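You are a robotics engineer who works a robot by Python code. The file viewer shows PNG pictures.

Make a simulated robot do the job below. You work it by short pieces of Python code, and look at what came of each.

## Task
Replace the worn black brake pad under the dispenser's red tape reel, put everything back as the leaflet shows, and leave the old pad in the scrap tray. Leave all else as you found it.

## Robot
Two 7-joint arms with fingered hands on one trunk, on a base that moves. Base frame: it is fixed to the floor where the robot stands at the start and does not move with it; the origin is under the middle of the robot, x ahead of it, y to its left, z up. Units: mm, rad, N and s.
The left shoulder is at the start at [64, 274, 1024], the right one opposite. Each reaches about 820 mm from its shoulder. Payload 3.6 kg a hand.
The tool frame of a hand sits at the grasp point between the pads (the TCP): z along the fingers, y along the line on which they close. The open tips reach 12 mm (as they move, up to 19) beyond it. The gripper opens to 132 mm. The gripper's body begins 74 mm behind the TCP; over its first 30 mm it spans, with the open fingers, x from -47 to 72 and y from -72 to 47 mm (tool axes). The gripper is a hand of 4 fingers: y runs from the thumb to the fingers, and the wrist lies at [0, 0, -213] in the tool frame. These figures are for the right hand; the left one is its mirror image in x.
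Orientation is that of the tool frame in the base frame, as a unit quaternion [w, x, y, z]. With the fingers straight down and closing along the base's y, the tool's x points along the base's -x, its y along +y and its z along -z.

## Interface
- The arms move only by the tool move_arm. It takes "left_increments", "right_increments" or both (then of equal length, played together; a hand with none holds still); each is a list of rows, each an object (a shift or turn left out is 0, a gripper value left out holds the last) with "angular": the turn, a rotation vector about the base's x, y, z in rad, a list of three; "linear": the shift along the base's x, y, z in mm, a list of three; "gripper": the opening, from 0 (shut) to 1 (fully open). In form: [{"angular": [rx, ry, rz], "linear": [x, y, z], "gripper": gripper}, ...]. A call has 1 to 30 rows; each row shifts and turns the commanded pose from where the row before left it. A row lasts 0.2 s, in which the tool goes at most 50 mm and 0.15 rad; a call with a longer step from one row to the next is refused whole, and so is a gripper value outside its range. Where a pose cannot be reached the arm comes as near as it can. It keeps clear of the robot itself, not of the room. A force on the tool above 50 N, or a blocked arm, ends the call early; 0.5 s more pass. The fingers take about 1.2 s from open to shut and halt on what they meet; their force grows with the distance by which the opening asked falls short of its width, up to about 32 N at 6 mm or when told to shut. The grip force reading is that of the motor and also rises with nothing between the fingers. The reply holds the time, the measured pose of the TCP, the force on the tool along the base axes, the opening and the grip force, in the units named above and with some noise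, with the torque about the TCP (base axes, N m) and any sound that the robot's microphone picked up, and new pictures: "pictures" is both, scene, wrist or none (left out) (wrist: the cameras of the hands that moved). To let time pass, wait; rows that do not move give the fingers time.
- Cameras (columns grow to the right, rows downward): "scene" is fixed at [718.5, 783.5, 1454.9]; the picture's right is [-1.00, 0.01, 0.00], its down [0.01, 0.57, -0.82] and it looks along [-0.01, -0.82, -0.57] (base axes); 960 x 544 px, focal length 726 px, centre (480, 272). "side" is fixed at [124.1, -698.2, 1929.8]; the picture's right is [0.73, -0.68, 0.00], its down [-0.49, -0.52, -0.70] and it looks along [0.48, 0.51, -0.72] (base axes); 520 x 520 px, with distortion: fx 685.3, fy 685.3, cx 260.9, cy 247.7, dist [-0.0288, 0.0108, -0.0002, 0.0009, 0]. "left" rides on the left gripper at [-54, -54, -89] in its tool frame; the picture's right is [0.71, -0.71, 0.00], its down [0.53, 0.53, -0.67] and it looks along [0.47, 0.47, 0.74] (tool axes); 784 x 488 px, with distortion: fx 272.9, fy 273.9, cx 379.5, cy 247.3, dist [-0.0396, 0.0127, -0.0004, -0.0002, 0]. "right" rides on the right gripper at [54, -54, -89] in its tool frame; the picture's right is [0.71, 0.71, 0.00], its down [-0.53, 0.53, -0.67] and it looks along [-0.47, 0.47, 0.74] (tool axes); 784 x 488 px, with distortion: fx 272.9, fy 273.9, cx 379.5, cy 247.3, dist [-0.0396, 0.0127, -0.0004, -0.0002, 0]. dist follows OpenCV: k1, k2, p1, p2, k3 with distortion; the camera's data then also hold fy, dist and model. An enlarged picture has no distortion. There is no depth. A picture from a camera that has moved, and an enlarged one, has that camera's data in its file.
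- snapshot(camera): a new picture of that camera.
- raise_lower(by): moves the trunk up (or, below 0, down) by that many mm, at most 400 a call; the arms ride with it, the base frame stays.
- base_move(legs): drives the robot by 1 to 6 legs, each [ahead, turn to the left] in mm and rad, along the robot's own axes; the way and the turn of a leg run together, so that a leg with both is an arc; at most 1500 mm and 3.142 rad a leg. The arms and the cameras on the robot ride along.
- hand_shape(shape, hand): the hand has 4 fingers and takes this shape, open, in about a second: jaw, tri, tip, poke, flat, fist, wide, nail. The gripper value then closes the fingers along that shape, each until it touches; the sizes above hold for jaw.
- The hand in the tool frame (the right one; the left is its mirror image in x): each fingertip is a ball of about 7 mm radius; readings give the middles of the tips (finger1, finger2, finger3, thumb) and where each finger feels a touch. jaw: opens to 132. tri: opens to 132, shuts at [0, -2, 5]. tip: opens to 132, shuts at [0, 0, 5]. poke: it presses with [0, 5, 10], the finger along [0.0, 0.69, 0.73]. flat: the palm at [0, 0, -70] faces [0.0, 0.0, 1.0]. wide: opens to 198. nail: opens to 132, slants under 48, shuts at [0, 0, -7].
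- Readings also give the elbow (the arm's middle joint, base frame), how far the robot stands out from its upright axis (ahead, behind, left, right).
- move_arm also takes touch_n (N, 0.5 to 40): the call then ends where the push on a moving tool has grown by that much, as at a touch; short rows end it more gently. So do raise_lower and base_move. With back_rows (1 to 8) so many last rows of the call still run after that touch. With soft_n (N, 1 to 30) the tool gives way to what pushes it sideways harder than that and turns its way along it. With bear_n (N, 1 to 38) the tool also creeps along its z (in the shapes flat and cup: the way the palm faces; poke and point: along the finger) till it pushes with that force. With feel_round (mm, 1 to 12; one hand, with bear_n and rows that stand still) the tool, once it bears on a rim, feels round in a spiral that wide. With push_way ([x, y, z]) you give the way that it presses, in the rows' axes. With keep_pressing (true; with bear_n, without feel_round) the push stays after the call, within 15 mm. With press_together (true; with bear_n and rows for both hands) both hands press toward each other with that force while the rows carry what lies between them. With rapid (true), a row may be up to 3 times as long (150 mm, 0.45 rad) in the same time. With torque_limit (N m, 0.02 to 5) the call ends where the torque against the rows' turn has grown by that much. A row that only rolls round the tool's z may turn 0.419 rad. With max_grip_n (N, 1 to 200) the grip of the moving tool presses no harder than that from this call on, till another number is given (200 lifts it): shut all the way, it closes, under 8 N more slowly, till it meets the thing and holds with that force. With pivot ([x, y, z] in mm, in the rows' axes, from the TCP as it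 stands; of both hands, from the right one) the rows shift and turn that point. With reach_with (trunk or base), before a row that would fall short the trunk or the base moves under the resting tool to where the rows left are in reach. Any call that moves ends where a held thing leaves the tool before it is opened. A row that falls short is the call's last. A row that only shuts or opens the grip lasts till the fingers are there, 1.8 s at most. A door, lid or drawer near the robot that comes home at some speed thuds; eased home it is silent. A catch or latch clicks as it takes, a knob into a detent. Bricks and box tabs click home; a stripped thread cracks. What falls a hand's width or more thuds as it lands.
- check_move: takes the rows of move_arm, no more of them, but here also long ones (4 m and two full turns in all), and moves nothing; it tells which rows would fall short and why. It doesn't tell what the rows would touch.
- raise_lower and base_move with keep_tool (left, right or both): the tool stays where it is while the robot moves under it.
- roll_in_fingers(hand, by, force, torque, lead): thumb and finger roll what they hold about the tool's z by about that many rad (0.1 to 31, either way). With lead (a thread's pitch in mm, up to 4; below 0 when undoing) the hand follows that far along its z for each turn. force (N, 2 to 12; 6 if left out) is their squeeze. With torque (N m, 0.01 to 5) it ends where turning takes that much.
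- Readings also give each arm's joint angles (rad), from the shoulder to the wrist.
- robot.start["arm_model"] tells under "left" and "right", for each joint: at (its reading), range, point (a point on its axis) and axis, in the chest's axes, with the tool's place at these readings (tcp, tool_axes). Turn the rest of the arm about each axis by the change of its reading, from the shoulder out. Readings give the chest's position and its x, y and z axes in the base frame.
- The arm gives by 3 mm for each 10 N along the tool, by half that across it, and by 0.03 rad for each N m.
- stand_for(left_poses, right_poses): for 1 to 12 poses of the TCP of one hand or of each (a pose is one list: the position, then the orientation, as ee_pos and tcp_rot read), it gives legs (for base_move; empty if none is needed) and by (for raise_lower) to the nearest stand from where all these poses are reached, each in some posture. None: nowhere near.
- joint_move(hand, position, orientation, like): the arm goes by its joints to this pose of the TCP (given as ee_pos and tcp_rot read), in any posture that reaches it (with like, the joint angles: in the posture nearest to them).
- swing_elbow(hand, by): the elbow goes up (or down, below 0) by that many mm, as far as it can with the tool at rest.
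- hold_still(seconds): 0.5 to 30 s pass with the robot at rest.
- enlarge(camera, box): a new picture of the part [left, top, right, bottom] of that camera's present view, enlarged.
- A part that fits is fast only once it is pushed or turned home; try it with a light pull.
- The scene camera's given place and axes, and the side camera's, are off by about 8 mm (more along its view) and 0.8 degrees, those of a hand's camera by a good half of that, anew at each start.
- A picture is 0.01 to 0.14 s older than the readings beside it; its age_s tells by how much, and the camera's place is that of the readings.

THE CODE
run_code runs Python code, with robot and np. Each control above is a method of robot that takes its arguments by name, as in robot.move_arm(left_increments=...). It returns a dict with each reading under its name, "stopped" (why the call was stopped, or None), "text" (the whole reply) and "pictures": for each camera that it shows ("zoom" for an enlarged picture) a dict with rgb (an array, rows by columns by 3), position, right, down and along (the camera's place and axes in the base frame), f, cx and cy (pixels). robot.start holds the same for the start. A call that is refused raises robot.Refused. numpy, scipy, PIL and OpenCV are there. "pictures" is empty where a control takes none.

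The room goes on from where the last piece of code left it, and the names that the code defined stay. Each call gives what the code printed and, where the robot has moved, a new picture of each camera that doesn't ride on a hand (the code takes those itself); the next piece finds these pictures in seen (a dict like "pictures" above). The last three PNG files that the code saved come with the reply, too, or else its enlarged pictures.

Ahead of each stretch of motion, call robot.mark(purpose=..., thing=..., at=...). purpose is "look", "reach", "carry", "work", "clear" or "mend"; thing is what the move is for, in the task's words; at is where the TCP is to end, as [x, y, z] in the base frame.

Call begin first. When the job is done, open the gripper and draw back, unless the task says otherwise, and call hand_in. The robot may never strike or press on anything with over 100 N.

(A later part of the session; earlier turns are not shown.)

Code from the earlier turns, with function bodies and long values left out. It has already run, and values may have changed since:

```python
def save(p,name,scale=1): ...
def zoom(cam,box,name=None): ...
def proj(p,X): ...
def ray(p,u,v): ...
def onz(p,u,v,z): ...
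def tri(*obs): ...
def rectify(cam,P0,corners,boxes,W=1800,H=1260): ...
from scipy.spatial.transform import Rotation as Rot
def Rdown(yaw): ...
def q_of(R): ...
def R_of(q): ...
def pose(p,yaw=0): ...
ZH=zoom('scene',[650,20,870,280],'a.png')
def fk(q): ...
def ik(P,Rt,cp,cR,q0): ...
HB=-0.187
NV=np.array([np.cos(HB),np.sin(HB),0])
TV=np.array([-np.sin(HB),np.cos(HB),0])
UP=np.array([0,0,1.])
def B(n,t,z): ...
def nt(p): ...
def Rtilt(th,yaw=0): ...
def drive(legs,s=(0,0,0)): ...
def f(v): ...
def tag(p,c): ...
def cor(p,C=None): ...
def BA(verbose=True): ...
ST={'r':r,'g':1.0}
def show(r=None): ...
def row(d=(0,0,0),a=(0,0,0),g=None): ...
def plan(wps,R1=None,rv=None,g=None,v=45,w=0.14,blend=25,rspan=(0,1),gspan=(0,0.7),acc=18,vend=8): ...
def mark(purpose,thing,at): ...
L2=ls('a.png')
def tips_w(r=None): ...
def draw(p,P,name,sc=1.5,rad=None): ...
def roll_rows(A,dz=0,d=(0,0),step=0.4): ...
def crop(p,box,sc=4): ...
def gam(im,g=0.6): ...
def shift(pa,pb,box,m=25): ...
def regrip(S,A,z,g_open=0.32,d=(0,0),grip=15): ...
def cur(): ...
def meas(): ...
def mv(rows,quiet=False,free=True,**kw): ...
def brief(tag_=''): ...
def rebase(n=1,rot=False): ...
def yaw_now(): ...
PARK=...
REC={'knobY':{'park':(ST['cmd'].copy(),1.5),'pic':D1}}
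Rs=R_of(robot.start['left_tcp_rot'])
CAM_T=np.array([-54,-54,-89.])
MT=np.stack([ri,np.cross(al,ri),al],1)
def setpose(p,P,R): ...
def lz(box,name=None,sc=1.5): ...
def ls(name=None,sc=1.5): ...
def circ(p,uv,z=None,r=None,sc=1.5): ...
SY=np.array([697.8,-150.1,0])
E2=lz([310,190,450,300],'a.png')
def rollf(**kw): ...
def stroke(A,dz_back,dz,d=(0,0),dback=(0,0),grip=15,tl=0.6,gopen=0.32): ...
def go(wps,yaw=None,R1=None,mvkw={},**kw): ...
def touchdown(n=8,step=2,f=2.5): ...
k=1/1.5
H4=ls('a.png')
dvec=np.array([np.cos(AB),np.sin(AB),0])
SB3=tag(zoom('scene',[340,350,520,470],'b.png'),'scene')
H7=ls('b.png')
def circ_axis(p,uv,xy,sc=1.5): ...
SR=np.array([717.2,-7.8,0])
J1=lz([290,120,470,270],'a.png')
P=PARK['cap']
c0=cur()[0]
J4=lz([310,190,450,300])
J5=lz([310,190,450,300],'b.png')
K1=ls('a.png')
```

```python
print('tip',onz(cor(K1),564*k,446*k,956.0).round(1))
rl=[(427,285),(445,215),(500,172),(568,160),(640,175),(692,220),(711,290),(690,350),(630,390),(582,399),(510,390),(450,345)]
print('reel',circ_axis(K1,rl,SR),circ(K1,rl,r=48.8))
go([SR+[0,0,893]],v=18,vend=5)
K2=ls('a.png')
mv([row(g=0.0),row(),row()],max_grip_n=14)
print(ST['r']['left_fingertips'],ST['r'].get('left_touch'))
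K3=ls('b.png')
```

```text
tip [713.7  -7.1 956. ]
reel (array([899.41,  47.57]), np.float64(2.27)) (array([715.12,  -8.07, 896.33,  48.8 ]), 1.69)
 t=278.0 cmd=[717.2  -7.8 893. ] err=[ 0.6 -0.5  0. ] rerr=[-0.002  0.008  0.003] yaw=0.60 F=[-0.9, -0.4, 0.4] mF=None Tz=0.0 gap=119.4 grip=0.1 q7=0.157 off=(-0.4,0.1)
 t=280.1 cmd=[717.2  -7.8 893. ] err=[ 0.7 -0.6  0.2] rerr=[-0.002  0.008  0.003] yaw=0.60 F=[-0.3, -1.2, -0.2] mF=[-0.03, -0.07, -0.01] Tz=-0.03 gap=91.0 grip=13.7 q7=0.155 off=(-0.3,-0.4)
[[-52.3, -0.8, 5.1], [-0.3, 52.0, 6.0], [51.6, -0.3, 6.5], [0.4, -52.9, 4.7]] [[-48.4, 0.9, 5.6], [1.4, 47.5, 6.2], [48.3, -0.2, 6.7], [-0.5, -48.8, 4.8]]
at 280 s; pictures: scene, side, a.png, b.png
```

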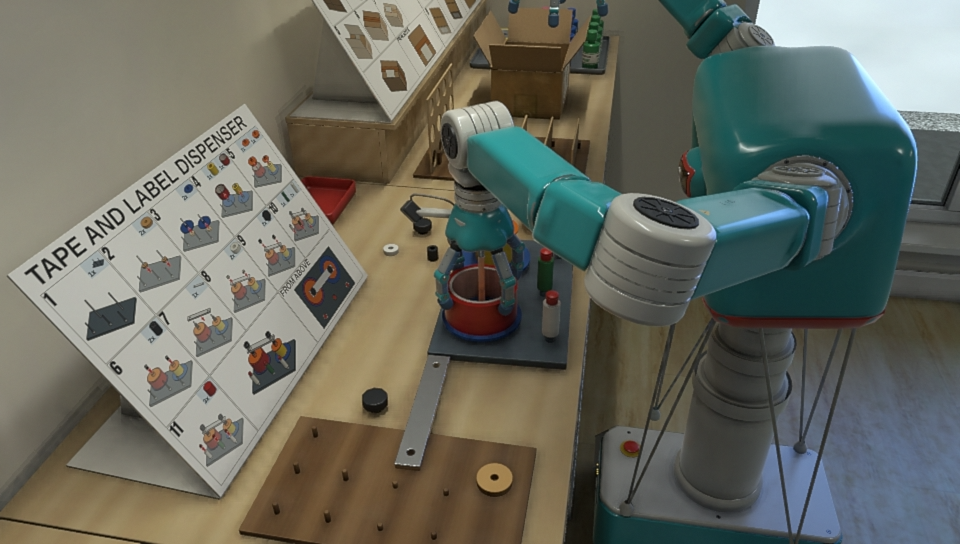

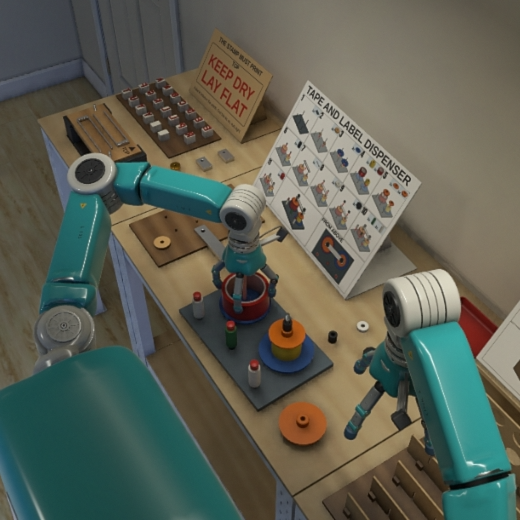

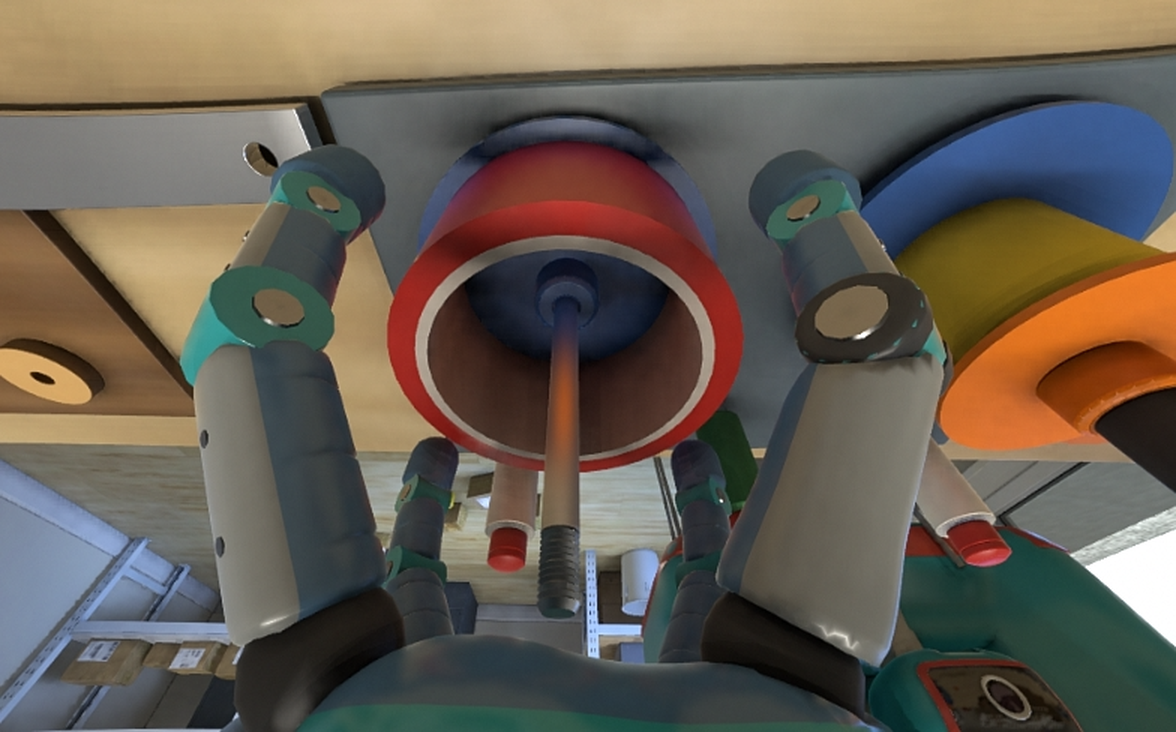

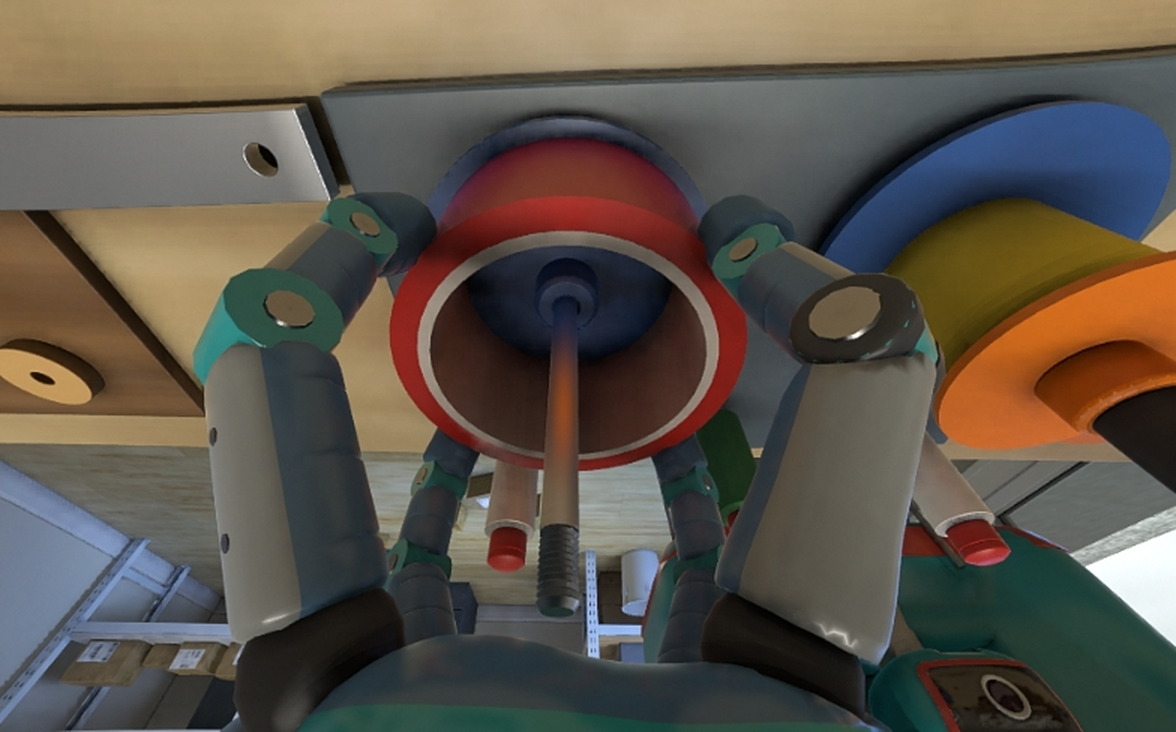

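```python
REC['reel']={'grip':(ST['cmd'].copy(),ST['yaw']),'pic_grip':K2}
P=PARK['reel']; mark('carry','red tape reel',P+[0,0,867])
c0=cur()[0]
go([c0+[0,0,25]],v=12,acc=6,vend=12)
print(ST['r']['left_fingertips'],ST['r'].get('left_touch'))
if not ST['r']['stopped']:
    go([[c0[0],c0[1],1026],P+[0,0,1024],P+[0,0,875]],blend=[18,50])
    touchdown(8)
    print(ST['r']['left_elbow'])
    K4=ls('b.png')
```

```text
t=281.1 cmd=[717.2  -7.8 918. ] err=[-0.6 -1.1  0. ] rerr=[-0.001  0.007  0.003] yaw=0.60 F=[0.1, -0.1, -0.9] mF=None Tz=0.02 gap=90.5 grip=13.6 q7=0.148 off=(-0.3,-0.4)
[[-52.3, -0.8, 5.1], [-0.3, 52.0, 6.0], [51.6, -0.3, 6.5], [0.4, -52.9, 4.7]] [[-47.8, 1.1, 5.9], [1.7, 47.2, 5.7], [47.7, -0.6, 6.2], [-1.0, -48.5, 4.4]]
 t=284.5 cmd=[ 720.1 -309.3  875. ] err=[ 0.6 -0.5 -0.4] rerr=[-0.002  0.008  0.003] yaw=0.60 F=[-0.4, 0.7, -0.9] mF=None Tz=-0.02 gap=90.1 grip=13.7 q7=0.452 off=(-0.3,-1.1)
STOPPED: stopped in row 6 (left hand): the force on the tool changed by as much as was asked; the commanded pose now lies on the row's line, as far along as the tool got | off [1.4 0.1 8.5] [-0.001  0.007  0.003]
down t=286.2 cmd=[ 720.1 -309.3  867.5] err=[1.4 0.1 0. ] rerr=[-0.001  0.007  0.003] yaw=0.60 F=[-0.4, -1.1, -0.8] mF=None Tz=0.02 gap=90.1 grip=14.0 q7=0.456 off=(-0.3,-1.1)
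[649.0, -30.7, 1086.4]
at 286 s; pictures: scene, side, b.png
```

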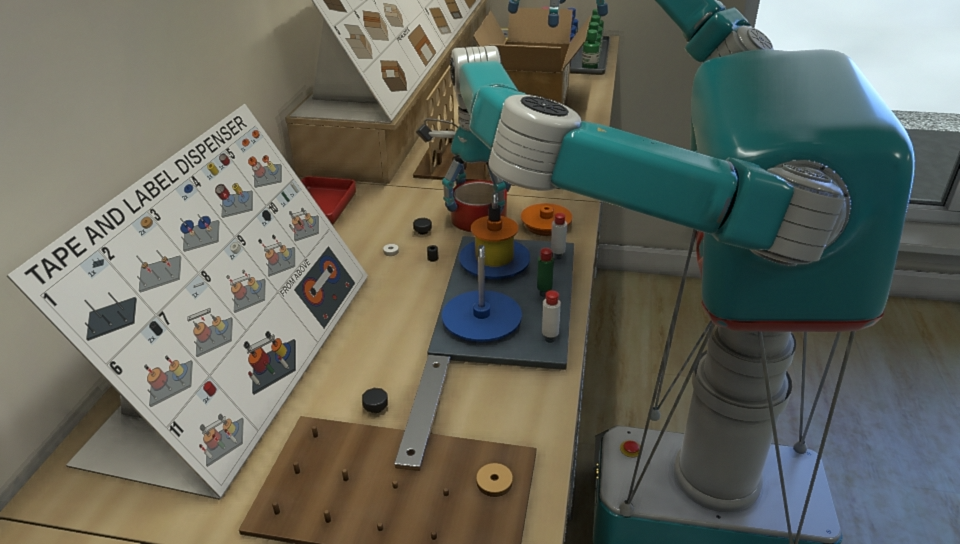

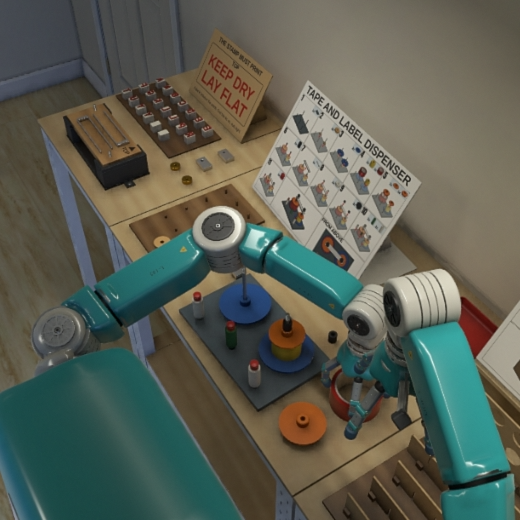

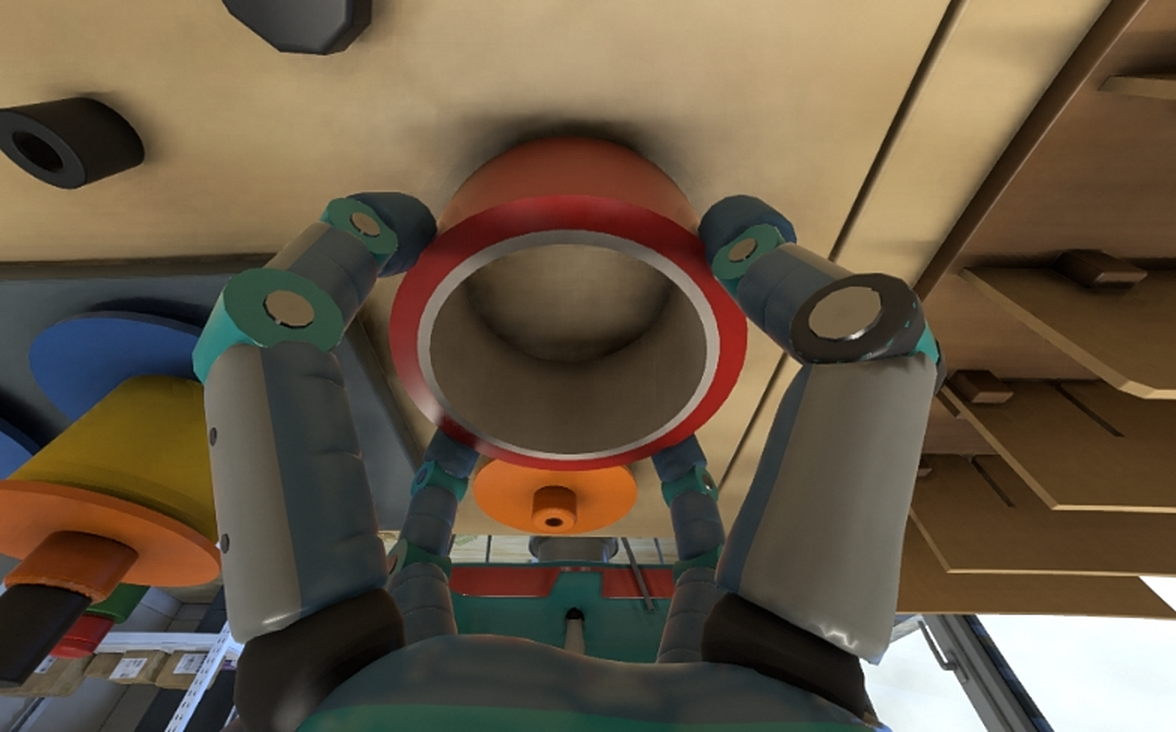

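```python
REC['reel']['park']=(ST['cmd'].copy(),ST['yaw']); REC['reel']['pic']=K4
SD=tag(zoom('scene',[410,240,570,350],'a.png'),'scene')
SD2=tag(zoom('side',[205,255,295,345]),'side'); save(SD2,'b.png',2)
# finger joints in the tool frame from hand pictures
def tool_pt(p,u,v,y):
    q=dict(p); setpose(q,np.zeros(3),Rot.identity()); o,d=ray(cor(q),u/1.5,v/1.5); return (o+d*(y-o[1])/d[1]).round(1)
for nm,p,uv in (('r=34',L2,[(340,320),(430,262)]),('r=20.5',H4,[(387,335),(470,293)]),('r=66',K2,[(278,307),(323,199)]),('r=33',H7,[(343,320),(431,264)])):
    print(nm,[tool_pt(p,u,v,-8) for u,v in uv])
print('r=26',tool_pt(J1,218,333,-7.5),'r=16',tool_pt(E2,238,98,-7.5))
```

```text
r=34 [array([-53.8,  -8. , -40. ]), array([-46.8,  -8. , -12.5])]
r=20.5 [array([-47.1,  -8. , -37.4]), array([-36.7,  -8. , -12.7])]
r=66 [array([-60.6,  -8. , -44. ]), array([-67.1,  -8. , -17.3])]
r=33 [array([-53.5,  -8. , -39.7]), array([-46.4,  -8. , -12.9])]
r=26 [-40.2  -7.5 -11.7] r=16 [-30.8  -7.5 -11.2]
at 286 s; pictures: a.png, b.png
```

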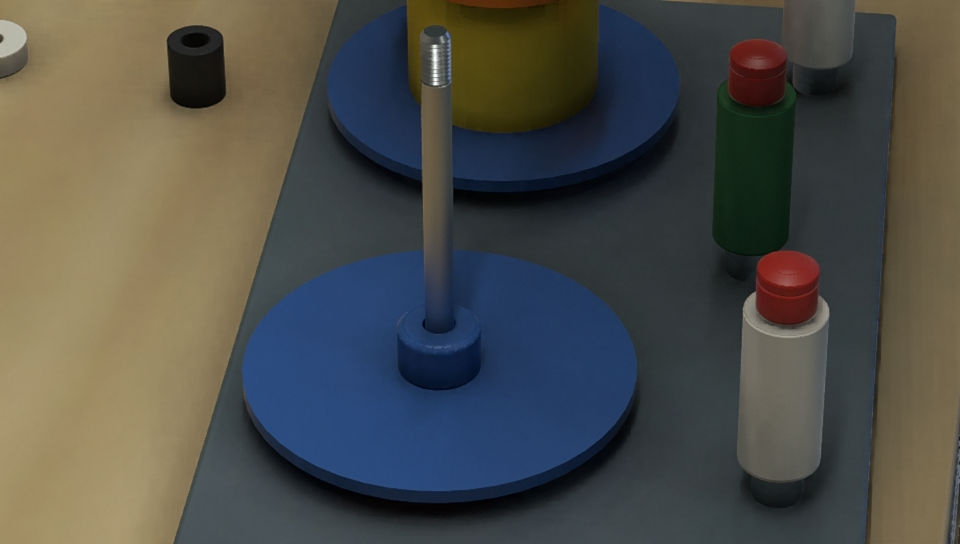

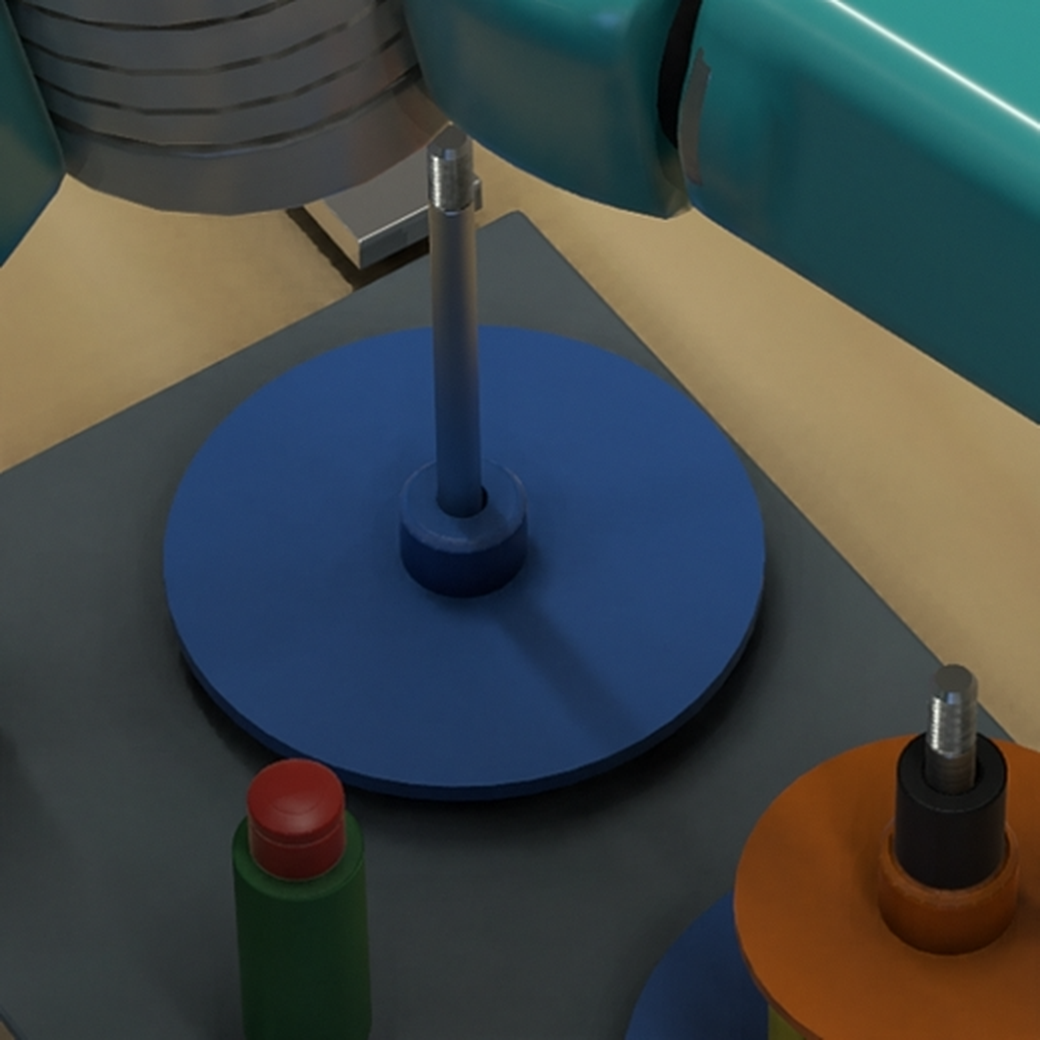

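```python
SRb=np.array([719.2,-8.7,0])
def z_on_axis(p,u,v,xy,sc=1):
    o,d=ray(cor(p),u/sc,v/sc); s=((xy[:2]-o[:2])@d[:2])/(d[:2]@d[:2]); P=o+s*d; return P.round(1)
print('tip',z_on_axis(SD,436,32,SRb),'hub top',z_on_axis(SD,439,325,SRb))
print('disc',circ(SD,[(243,366),(280,300),(360,260),(500,256),(590,290),(637,366),(600,440),(520,480),(440,491),(340,472),(270,425)],z=848,sc=1))
print('hub base',circ(SD,[(398,366),(410,380),(440,388),(470,380),(481,366)],z=848,sc=1))
SC=tag(zoom('scene',[390,90,510,200],'a.png'),'scene')
p0,R0_=cur()
def box_pts(w,h,d0,d1): return [p0+R0_.apply(CAM_T+MT@np.array([a*w,b*h,c])) for a in(-1,1) for b in(-1,1) for c in(d0,d1)]
draw(SC,box_pts(14,14,0,-20)+[p0+R0_.apply(CAM_T)],'a.png',1.2)
p0,R0_=REC['bar']['park'][0],REC['bar']['park'][2]
draw(SB3,box_pts(14,14,0,-20)+[p0+R0_.apply(CAM_T)],'b.png',1.2)
p0,R0_=np.array(robot.start['left_ee_pos']),Rs
draw(ZH,box_pts(14,14,0,-20)+[p0+R0_.apply(CAM_T)]+[p0+R0_.apply([44*np.cos(a),44*np.sin(a),-72]) for a in np.arange(16)*np.pi/8],'c.png',1.2)
```

```text
tip [719.3  -8.7 956.1] hub top [719.6  -8.7 861.9]
disc (array([719.21,  -9.34, 848.  ,  53.78]), 1.06)
hub base (array([719.5 , -10.33, 848.  ,  11.49]), 0.15)
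Traceback (most recent call last):
  File "code73", line 15, in <module>
    draw(ZH,box_pts(14,14,0,-20)+[p0+R0_.apply(CAM_T)]+[p0+R0_.apply([44*np.cos(a),44*np.sin(a),-72]) for a in np.arange(16)*np.pi/8],'c.png',1.2)
    ~~~~^^^^^^^^^^^^^^^^^^^^^^^^^^^^^^^^^^^^^^^^^^^^^^^^^^^^^^^^^^^^^^^^^^^^^^^^^^^^^^^^^^^^^^^^^^^^^^^^^^^^^^^^^^^^^^^^^^^^^^^^^^^^^^^^^^^^^^^^^^
  File "code16", line 11, in draw
    im=cv2.resize(p['rgb'],None,fx=sc,fy=sc,interpolation=cv2.INTER_CUBIC).copy(); q=cor(p)
                                                                                     ~~~^^^
  File "code12", line 18, in cor
    c=(C or CORR)[p['cam']]
                  ~^^^^^^^
KeyError: 'cam'
at 286 s; pictures: a.png, b.png
```

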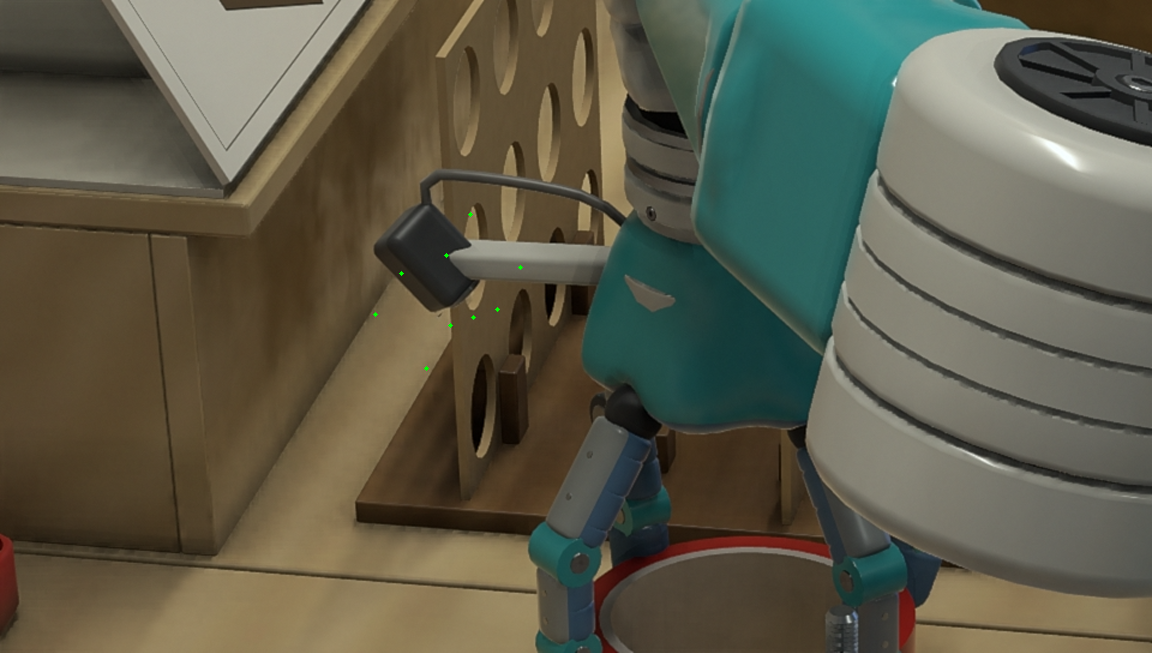

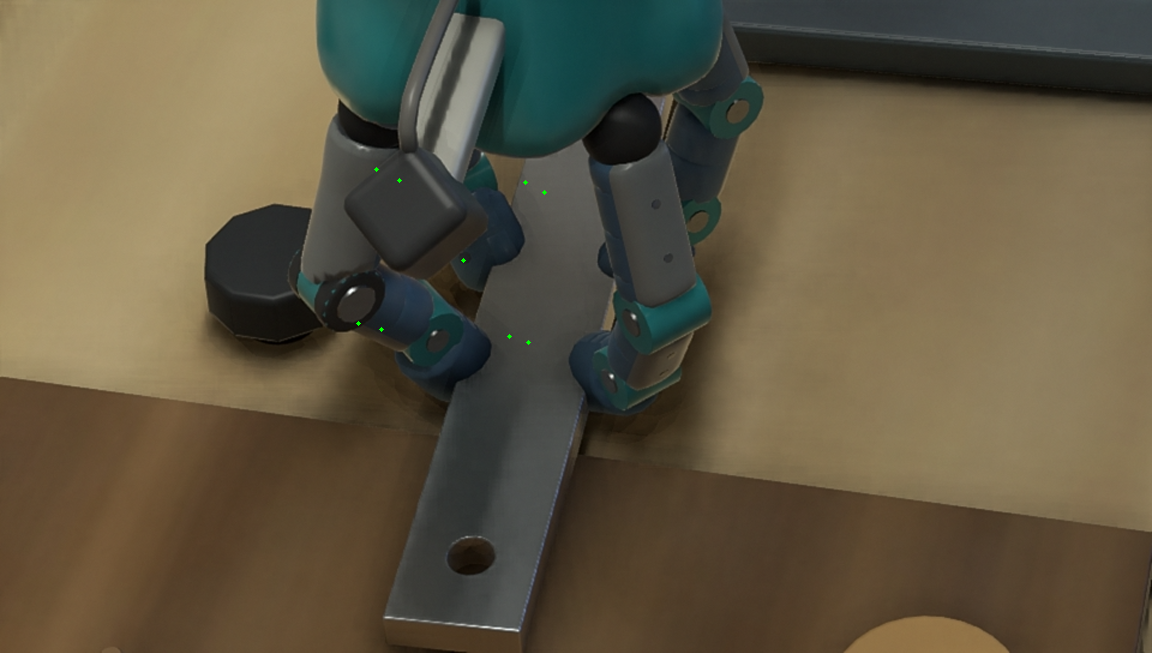

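```python
def Rlean(a,th):
    e=np.array([np.cos(a),np.sin(a),0]); return Rot.from_rotvec(np.cross(UP,e)*th)*Rdown(a+np.pi/4)
def tcp_for(mid,R,r_): return np.array(mid)-R.apply([-r_/2,-r_/2,5])
A0=HB+np.pi/2; TH=np.radians(45); RL=Rlean(A0,TH)
SR=np.array([717.0,-8.0,0])
pre=tcp_for(SR+2.5*TV+[0,0,855.8],RL,29); print(nt(pre),RL.apply([0,0,1]).round(3),nt(pre+RL.apply(CAM_T)),[nt(pre+RL.apply(t)) for t in([-29,0,5],[0,29,5],[29,0,5],[0,-29,5])])
P=PARK['reel']
ST['cmd'][2]=867.5
rows=plan([P+[0,0,1005],[pre[0],pre[1],1005],pre+[0,0,30]],R1=RL,blend=[80,14],rspan=(0.12,0.72),g=45/132,gspan=(0.15,1))
print(len(rows)); print(robot.check_move(left_increments=rows)['text'][:700])
r=ST['r']; cp_=np.array(r['chest position']); cR_=np.array(r['chest axes']).T
for nm,(Pp,Rr) in {'hub':(pre,RL),'hi':(pre+[0,0,130],RL),'park':(tcp_for(PARK['disc']+[0,0,834],RL,21),RL)}.items():
    q,e=ik(Pp,Rr.as_matrix(),cp_,cR_,np.array([1.3,1.4,-1,1.8,-.8,1.2,1])); print(nm,round(e,1),q.round(2),nt(cp_+cR_@fk(q)[2][3]))
for a in (130,145,160):
    Rr=Rlean(HB+np.radians(a),np.radians(46)); Pp=tcp_for(B(1045,-155,832),Rr,32)
    q,e=ik(Pp,Rr.as_matrix(),cp_,cR_,np.array([1.7,.3,-1.5,.8,-1.8,.6,2.6])); print('tray',a,round(e,1),q.round(2),nt(cp_+cR_@fk(q)[2][3]),nt(cp_+cR_@fk(q)[2][5]))
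```

```text
[706.  117.  873.8] [-0.131 -0.695 -0.707] [706.  233.9 882.8] [array([685.5, 127.9, 855.8]), array([685.5,  98.9, 884.8]), array([726.5,  98.9, 884.8]), array([726.5, 127.9, 855.8])]
21
every row is in reach
left fingertips at the last pose, as now bent (base frame): [[684.0, 11.0, 872.0], [676.0, -39.0, 924.0], [747.0, -53.0, 925.0], [757.0, -1.0, 873.0]]
hub 0.0 [ 1.18  1.61 -1.07  1.86 -0.69  1.12  1.1 ] [ 444.5  388.5 1051.8]
hi 0.0 [ 1.6   1.65 -1.19  1.76 -0.57  1.35  1.26] [ 443.9  377.5 1099.8]
park 0.0 [ 0.6   1.86 -0.76  1.69 -0.48  1.31  0.62] [ 367.6  400.4 1077.4]
tray 130 20.6 [ 1.72  0.19 -1.5   0.19 -0.85  0.79  1.62] [ 645.6   21.9 1002.8] [927.  -45.2 993.2]
tray 145 7.7 [ 1.74  0.14 -1.52  0.19 -1.09  0.72  2.01] [ 641.9    7.7 1004.7] [919.9 -72.6 996.6]
tray 160 2.7 [ 1.76  0.09 -1.52  0.19 -1.41  0.71  2.49] [ 636.4   -9.5 1005.9] [ 909.3 -105.7  998.4]
at 286 s; pictures: scene, side
```

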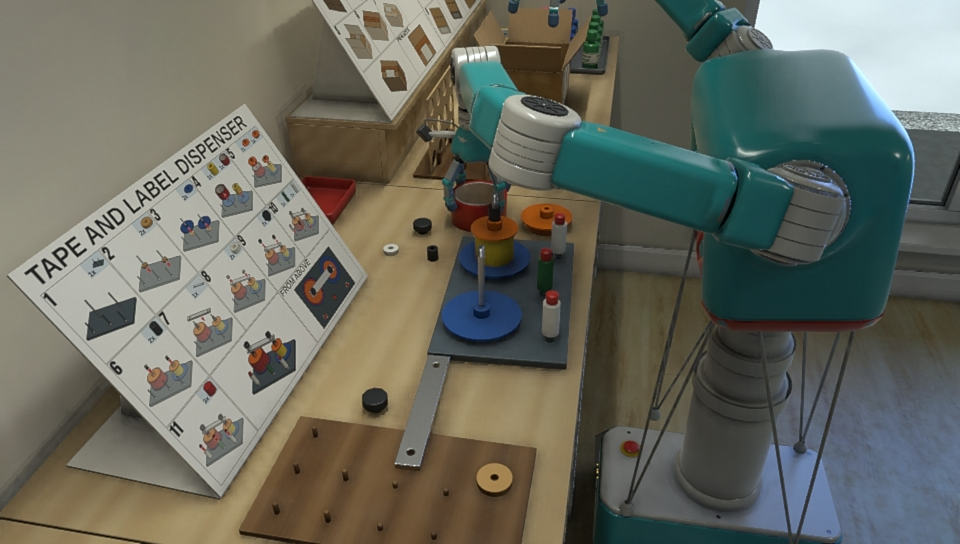

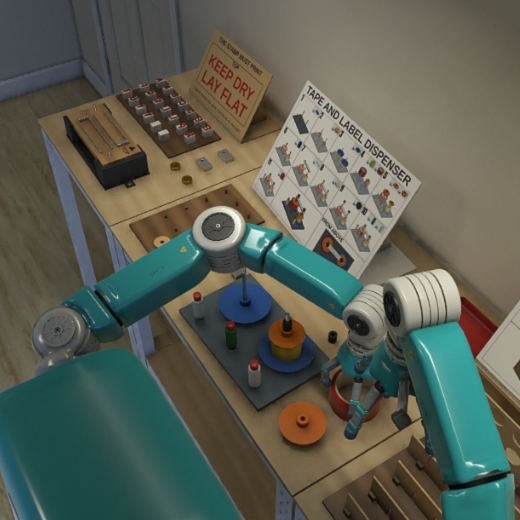

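```python
def hand_pts(gap):
    r_=gap/2+6.6; p2=np.interp(r_,[13,16,20.5,26,34,66,73],[28,31,36.7,40.2,46.8,67,72]); z2=np.interp(r_,[16,34,66],[-11.2,-12.5,-17.3]); p1=np.interp(r_,[13,20.5,34,66],[43,47,53.8,60.6]); z1=np.interp(r_,[20.5,34,66],[-37.4,-40,-44])
    out=[]
    for nm,e in (('f1',[-1,0]),('f2',[0,1]),('f3',[1,0]),('th',[0,-1])):
        ch=np.array([[r_,5],[p2,z2],[p1,z1],[38,-74]]); rad=[7,9.5,11,10]
        for i in range(3):
            for s in np.linspace(0,1,4):
                c=ch[i]*(1-s)+ch[i+1]*s; out.append((nm,[e[0]*c[0],e[1]*c[0],c[1]],rad[i]*(1-s)+rad[i+1]*s))
    for z in (-78,-95,-110):
        for rr in (0,14,27,38):
            for a in np.arange(16)*np.pi/8: out.append(('palm',[rr*np.cos(a),rr*np.sin(a),z],7))
    for z in (-130,-160,-190): out.append(('wrist',[0,0,z],36))
    out.append(('wrist',[0,0,-213],55))
    for d in (-10,-20,-30): out.append(('cam',CAM_T+MT[:,2]*d,13))
    return [o[0] for o in out],np.array([o[1] for o in out],float),np.array([o[2] for o in out])
OBS={'spindleR':(SR,4,956.6),'spindleY':(SY,4,956.6),'spacerY':(SY,12,933),'capY':(SY,36,900),'discY':(SY,54,848),'rollW1':(B(612,150,0),11,911),'rollG':(B(630,51,0),11,911),'rollW2':(B(620,-50,0),11,911),
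'knobY':(PARK['knobY'],17,842),'washerY':(PARK['washerY'],12,830),'knobR':(PARK['knobR'],17,842),'spacer':(PARK['spacer'],10,844),'cap':(PARK['cap'],43,841),'caphub':(PARK['cap'],12,853),'reel':(PARK['reel'],49,871),'newpad':(B(647,388,0),20,838),'table':(B(700,0,0),900,822)}
for i in range(9): OBS[f'bar{i}']=(PARK['bar']+dvec*(i-4)*19,16,838)
def clearance(rows,g0=None,skip=(),show=6,extra={}):
    p,R=cur(); gap=(g0 if g0 is not None else ST['g'])*132; tg=gap; worst={}
    for i,w in enumerate(rows):
        tg=w.get('gripper',tg/132)*132
        for s in range(4):
            p=p+np.array(w['linear'])/4; R=Rot.from_rotvec(np.array(w['angular'])/4)*R; gap+=np.clip(tg-gap,-5,5)
            nm,H,rad=hand_pts(gap); Wp=p+R.apply(H)
            for o,(c,r_,top) in {**OBS,**extra}.items():
                if o in skip: continue
                dr=np.linalg.norm(Wp[:,:2]-c[:2],axis=1)-r_; dz=Wp[:,2]-top
                d=np.where((dr>0)&(dz>0),np.hypot(dr,dz),np.maximum(dr,dz))-rad; j=d.argmin()
                if o not in worst or d[j]<worst[o][0]: worst[o]=(round(float(d[j]),1),nm[j],i)
            Ln=Wp@NV; Lt=Wp@TV; d=((902+(Lt-34)*0.068+0.563*(Wp[:,2]-826))-Ln)*0.871; d=np.where(Lt<27,np.hypot(np.maximum(d,0),27-Lt),d)-rad; d=np.where(Wp[:,2]>1100,999,d); j=d.argmin()
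            if 'leaflet' not in worst or d[j]<worst['leaflet'][0]: worst['leaflet']=(round(float(d[j]),1),nm[j],i)
    print(sorted(worst.items(),key=lambda x:x[1][0])[:show])
clearance(rows,g0=120/132)
clearance(rows+[row([0,0,-30])],g0=120/132)
```

```text
[('spindleR', (9.7, 'th', 17)), ('reel', (10.1, 'th', 0)), ('knobY', (25.1, 'f1', 0)), ('spindleY', (27.5, 'f1', 10)), ('table', (35.2, 'th', 0)), ('cap', (36.7, 'f2', 0))]
[('spindleR', (8.8, 'palm', 21)), ('reel', (10.1, 'th', 0)), ('knobY', (25.1, 'f1', 0)), ('table', (26.7, 'f1', 21)), ('spindleY', (27.5, 'f1', 10)), ('cap', (36.7, 'f2', 0))]
at 286 s; pictures: none, as the robot has not moved
```

```python
mark('clear','red tape reel',P+[0,0,905])
mv([row(g=120/132)],quiet=True)
K5=ls()
mark('reach','blue disc',pre)
mv(rows); ST['yaw']=A0+np.pi/4
print(ST['r']['left_fingertips'],ST['r']['left_joint angles'])
M1=ls('a.png'); M2=lz([300,170,460,310],'b.png')
SM1=tag(zoom('side',[205,245,295,335]),'side'); save(SM1,'c.png',2)
```

```text
t=292.2 cmd=[715.4 -16.3 903.8] err=[ 0.5 -0.1 -2.3] rerr=[-0.003  0.     0.004] yaw=2.34 F=[-0.1, -0.1, -0.3] mF=None Tz=-0.02 gap=43.9 grip=0.1 q7=1.098 off=(-0.2,-0.1)
[[-29.5, 0.4, 4.1], [-0.1, 28.8, 4.9], [29.0, 0.2, 5.2], [-0.1, -29.0, 5.4]] [1.396, 1.655, -1.248, 1.859, -0.616, 1.141, 1.098]
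at 292 s; pictures: scene, side, a.png, b.png, c.png
```

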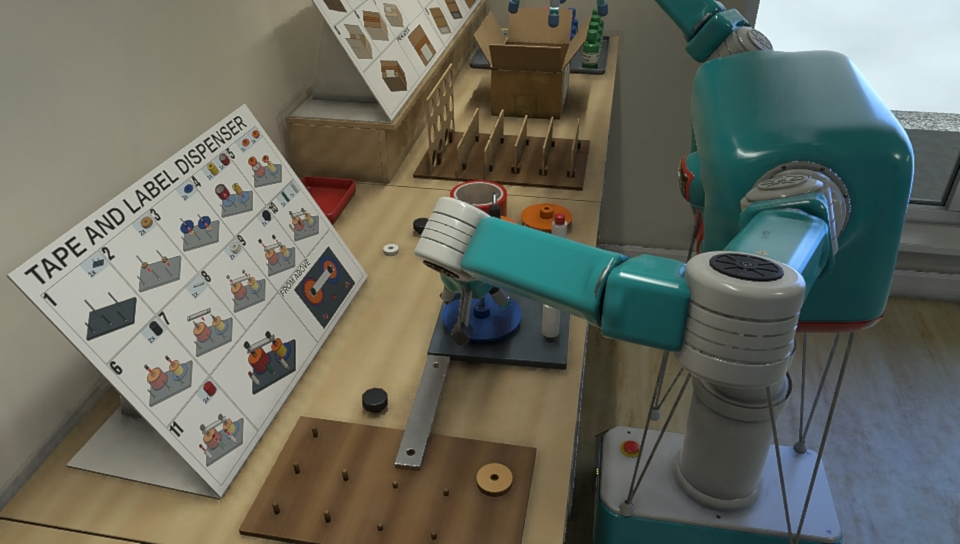

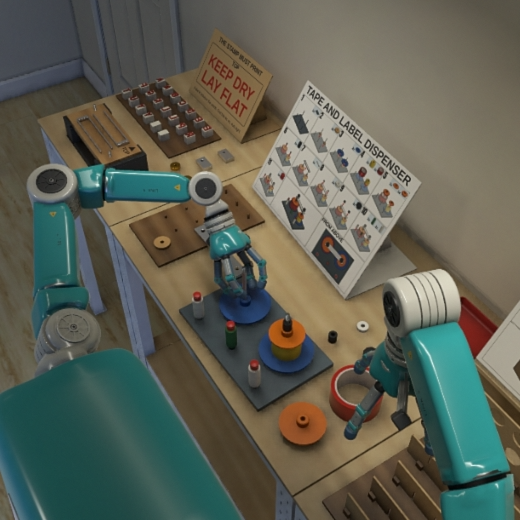

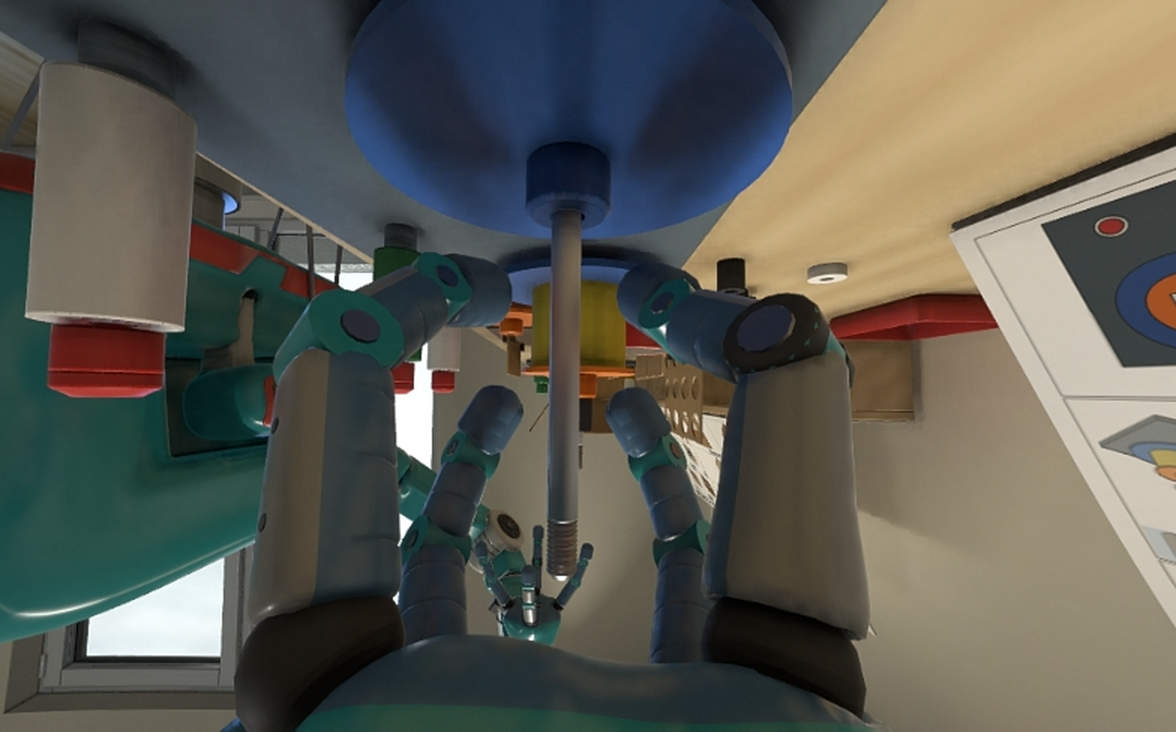

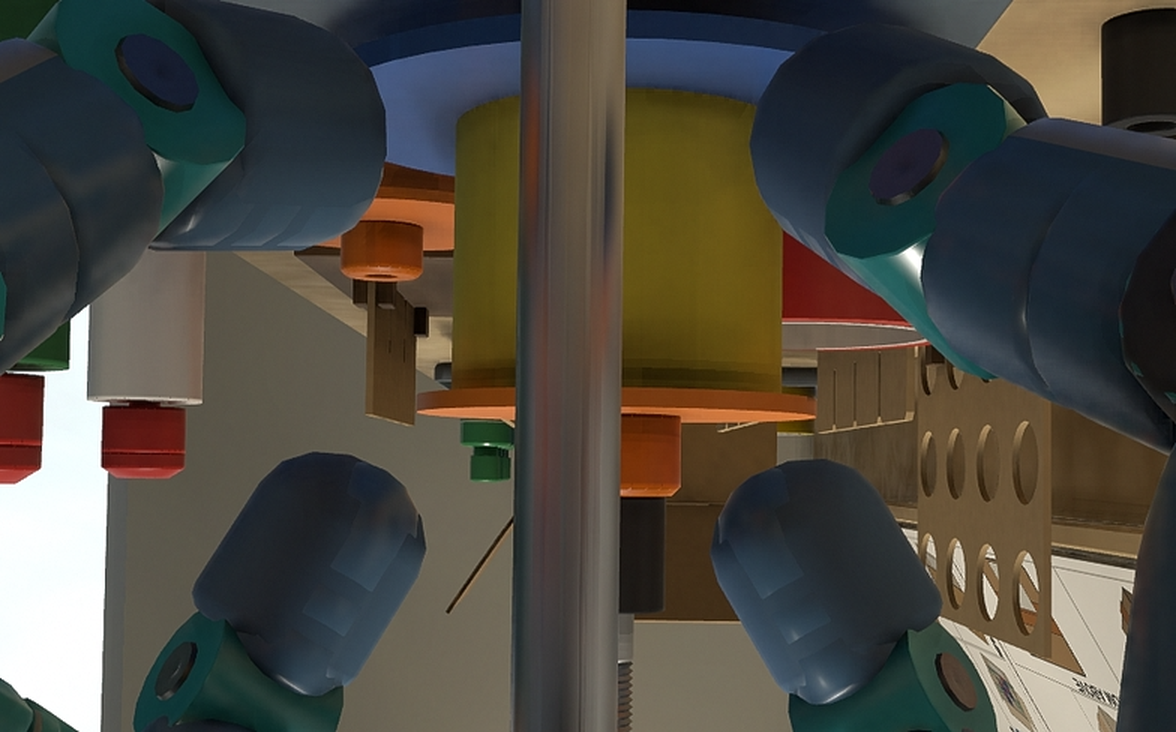

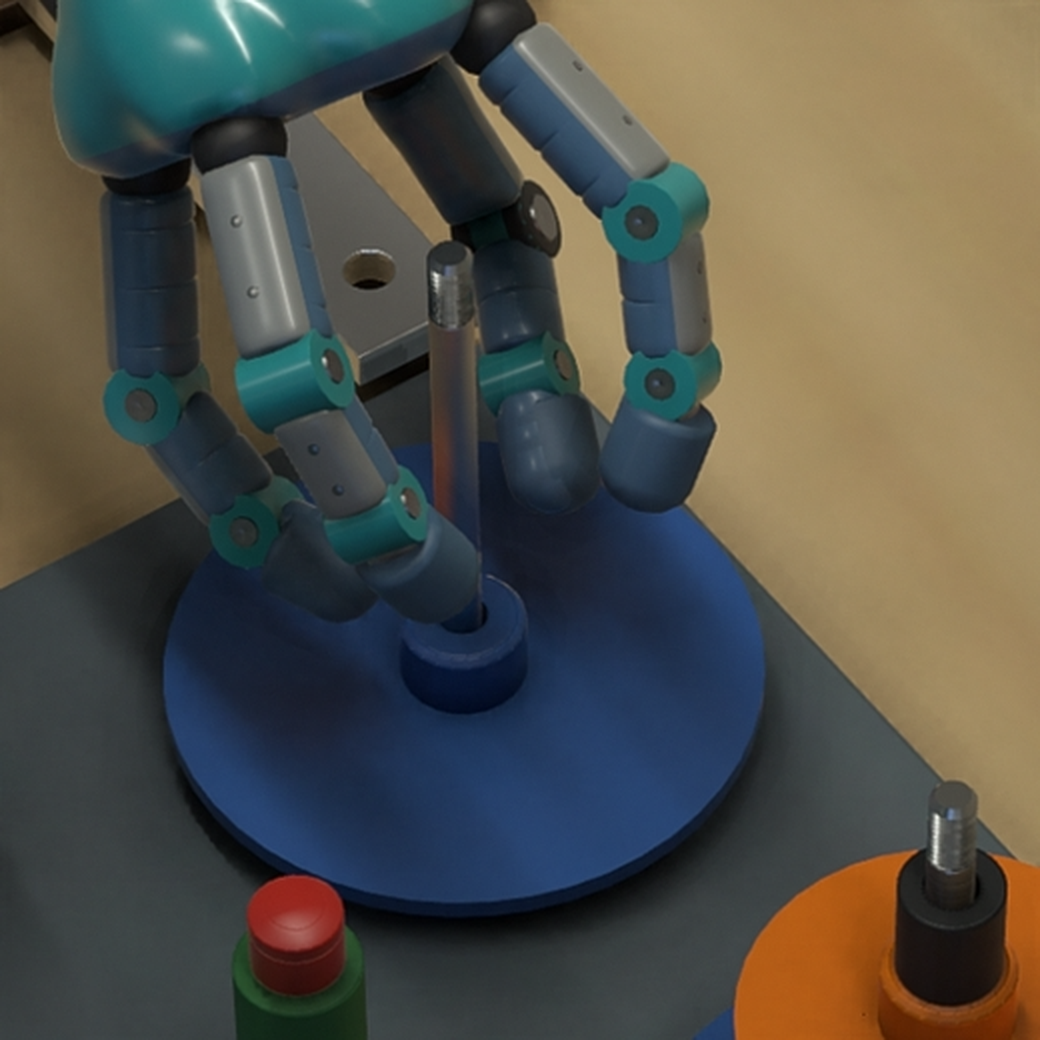

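```python
def cyl_from_edges(p,uL,uR,v,r_,sc=1.5):
    q=cor(p); o,d1=ray(q,uL/sc,v/sc); _,d2=ray(q,uR/sc,v/sc)
    h1=d1[:2]/np.linalg.norm(d1[:2]); h2=d2[:2]/np.linalg.norm(d2[:2]); ang=np.arccos(h1@h2); m=(h1+h2)/np.linalg.norm(h1+h2)
    return np.r_[o[:2]+m*r_/np.sin(ang/2),0].round(2)
c=cyl_from_edges(M2,518,623,300,4); print(c,nt(c),nt(SR))
M3=lz([330,80,430,160],'a.png')
print('tip z',z_on_axis(M1,562,578,SR,1.5))
print('disc',circ(M1,[(346,95),(360,35),(380,0),(755,0),(782,50),(792,105),(760,175),(690,218),(600,238),(530,236),(440,208),(372,160)],r=53.8))
dd=cor(SM1); 
draw(SM1,np.array([ST['cmd']+ST['R'].apply(t) for t in ST['r']['left_fingertips']])+(SRb-SR),'b.png',2,rad=7)
```

```text
[717.11  -6.74   0.  ] [705.9 126.7   0. ] [706.  125.4   0. ]
tip z [716.6  -7.9 960.3]
disc (array([718.73,  -4.81, 850.39,  53.8 ]), 1.92)
at 292 s; pictures: a.png, b.png
```

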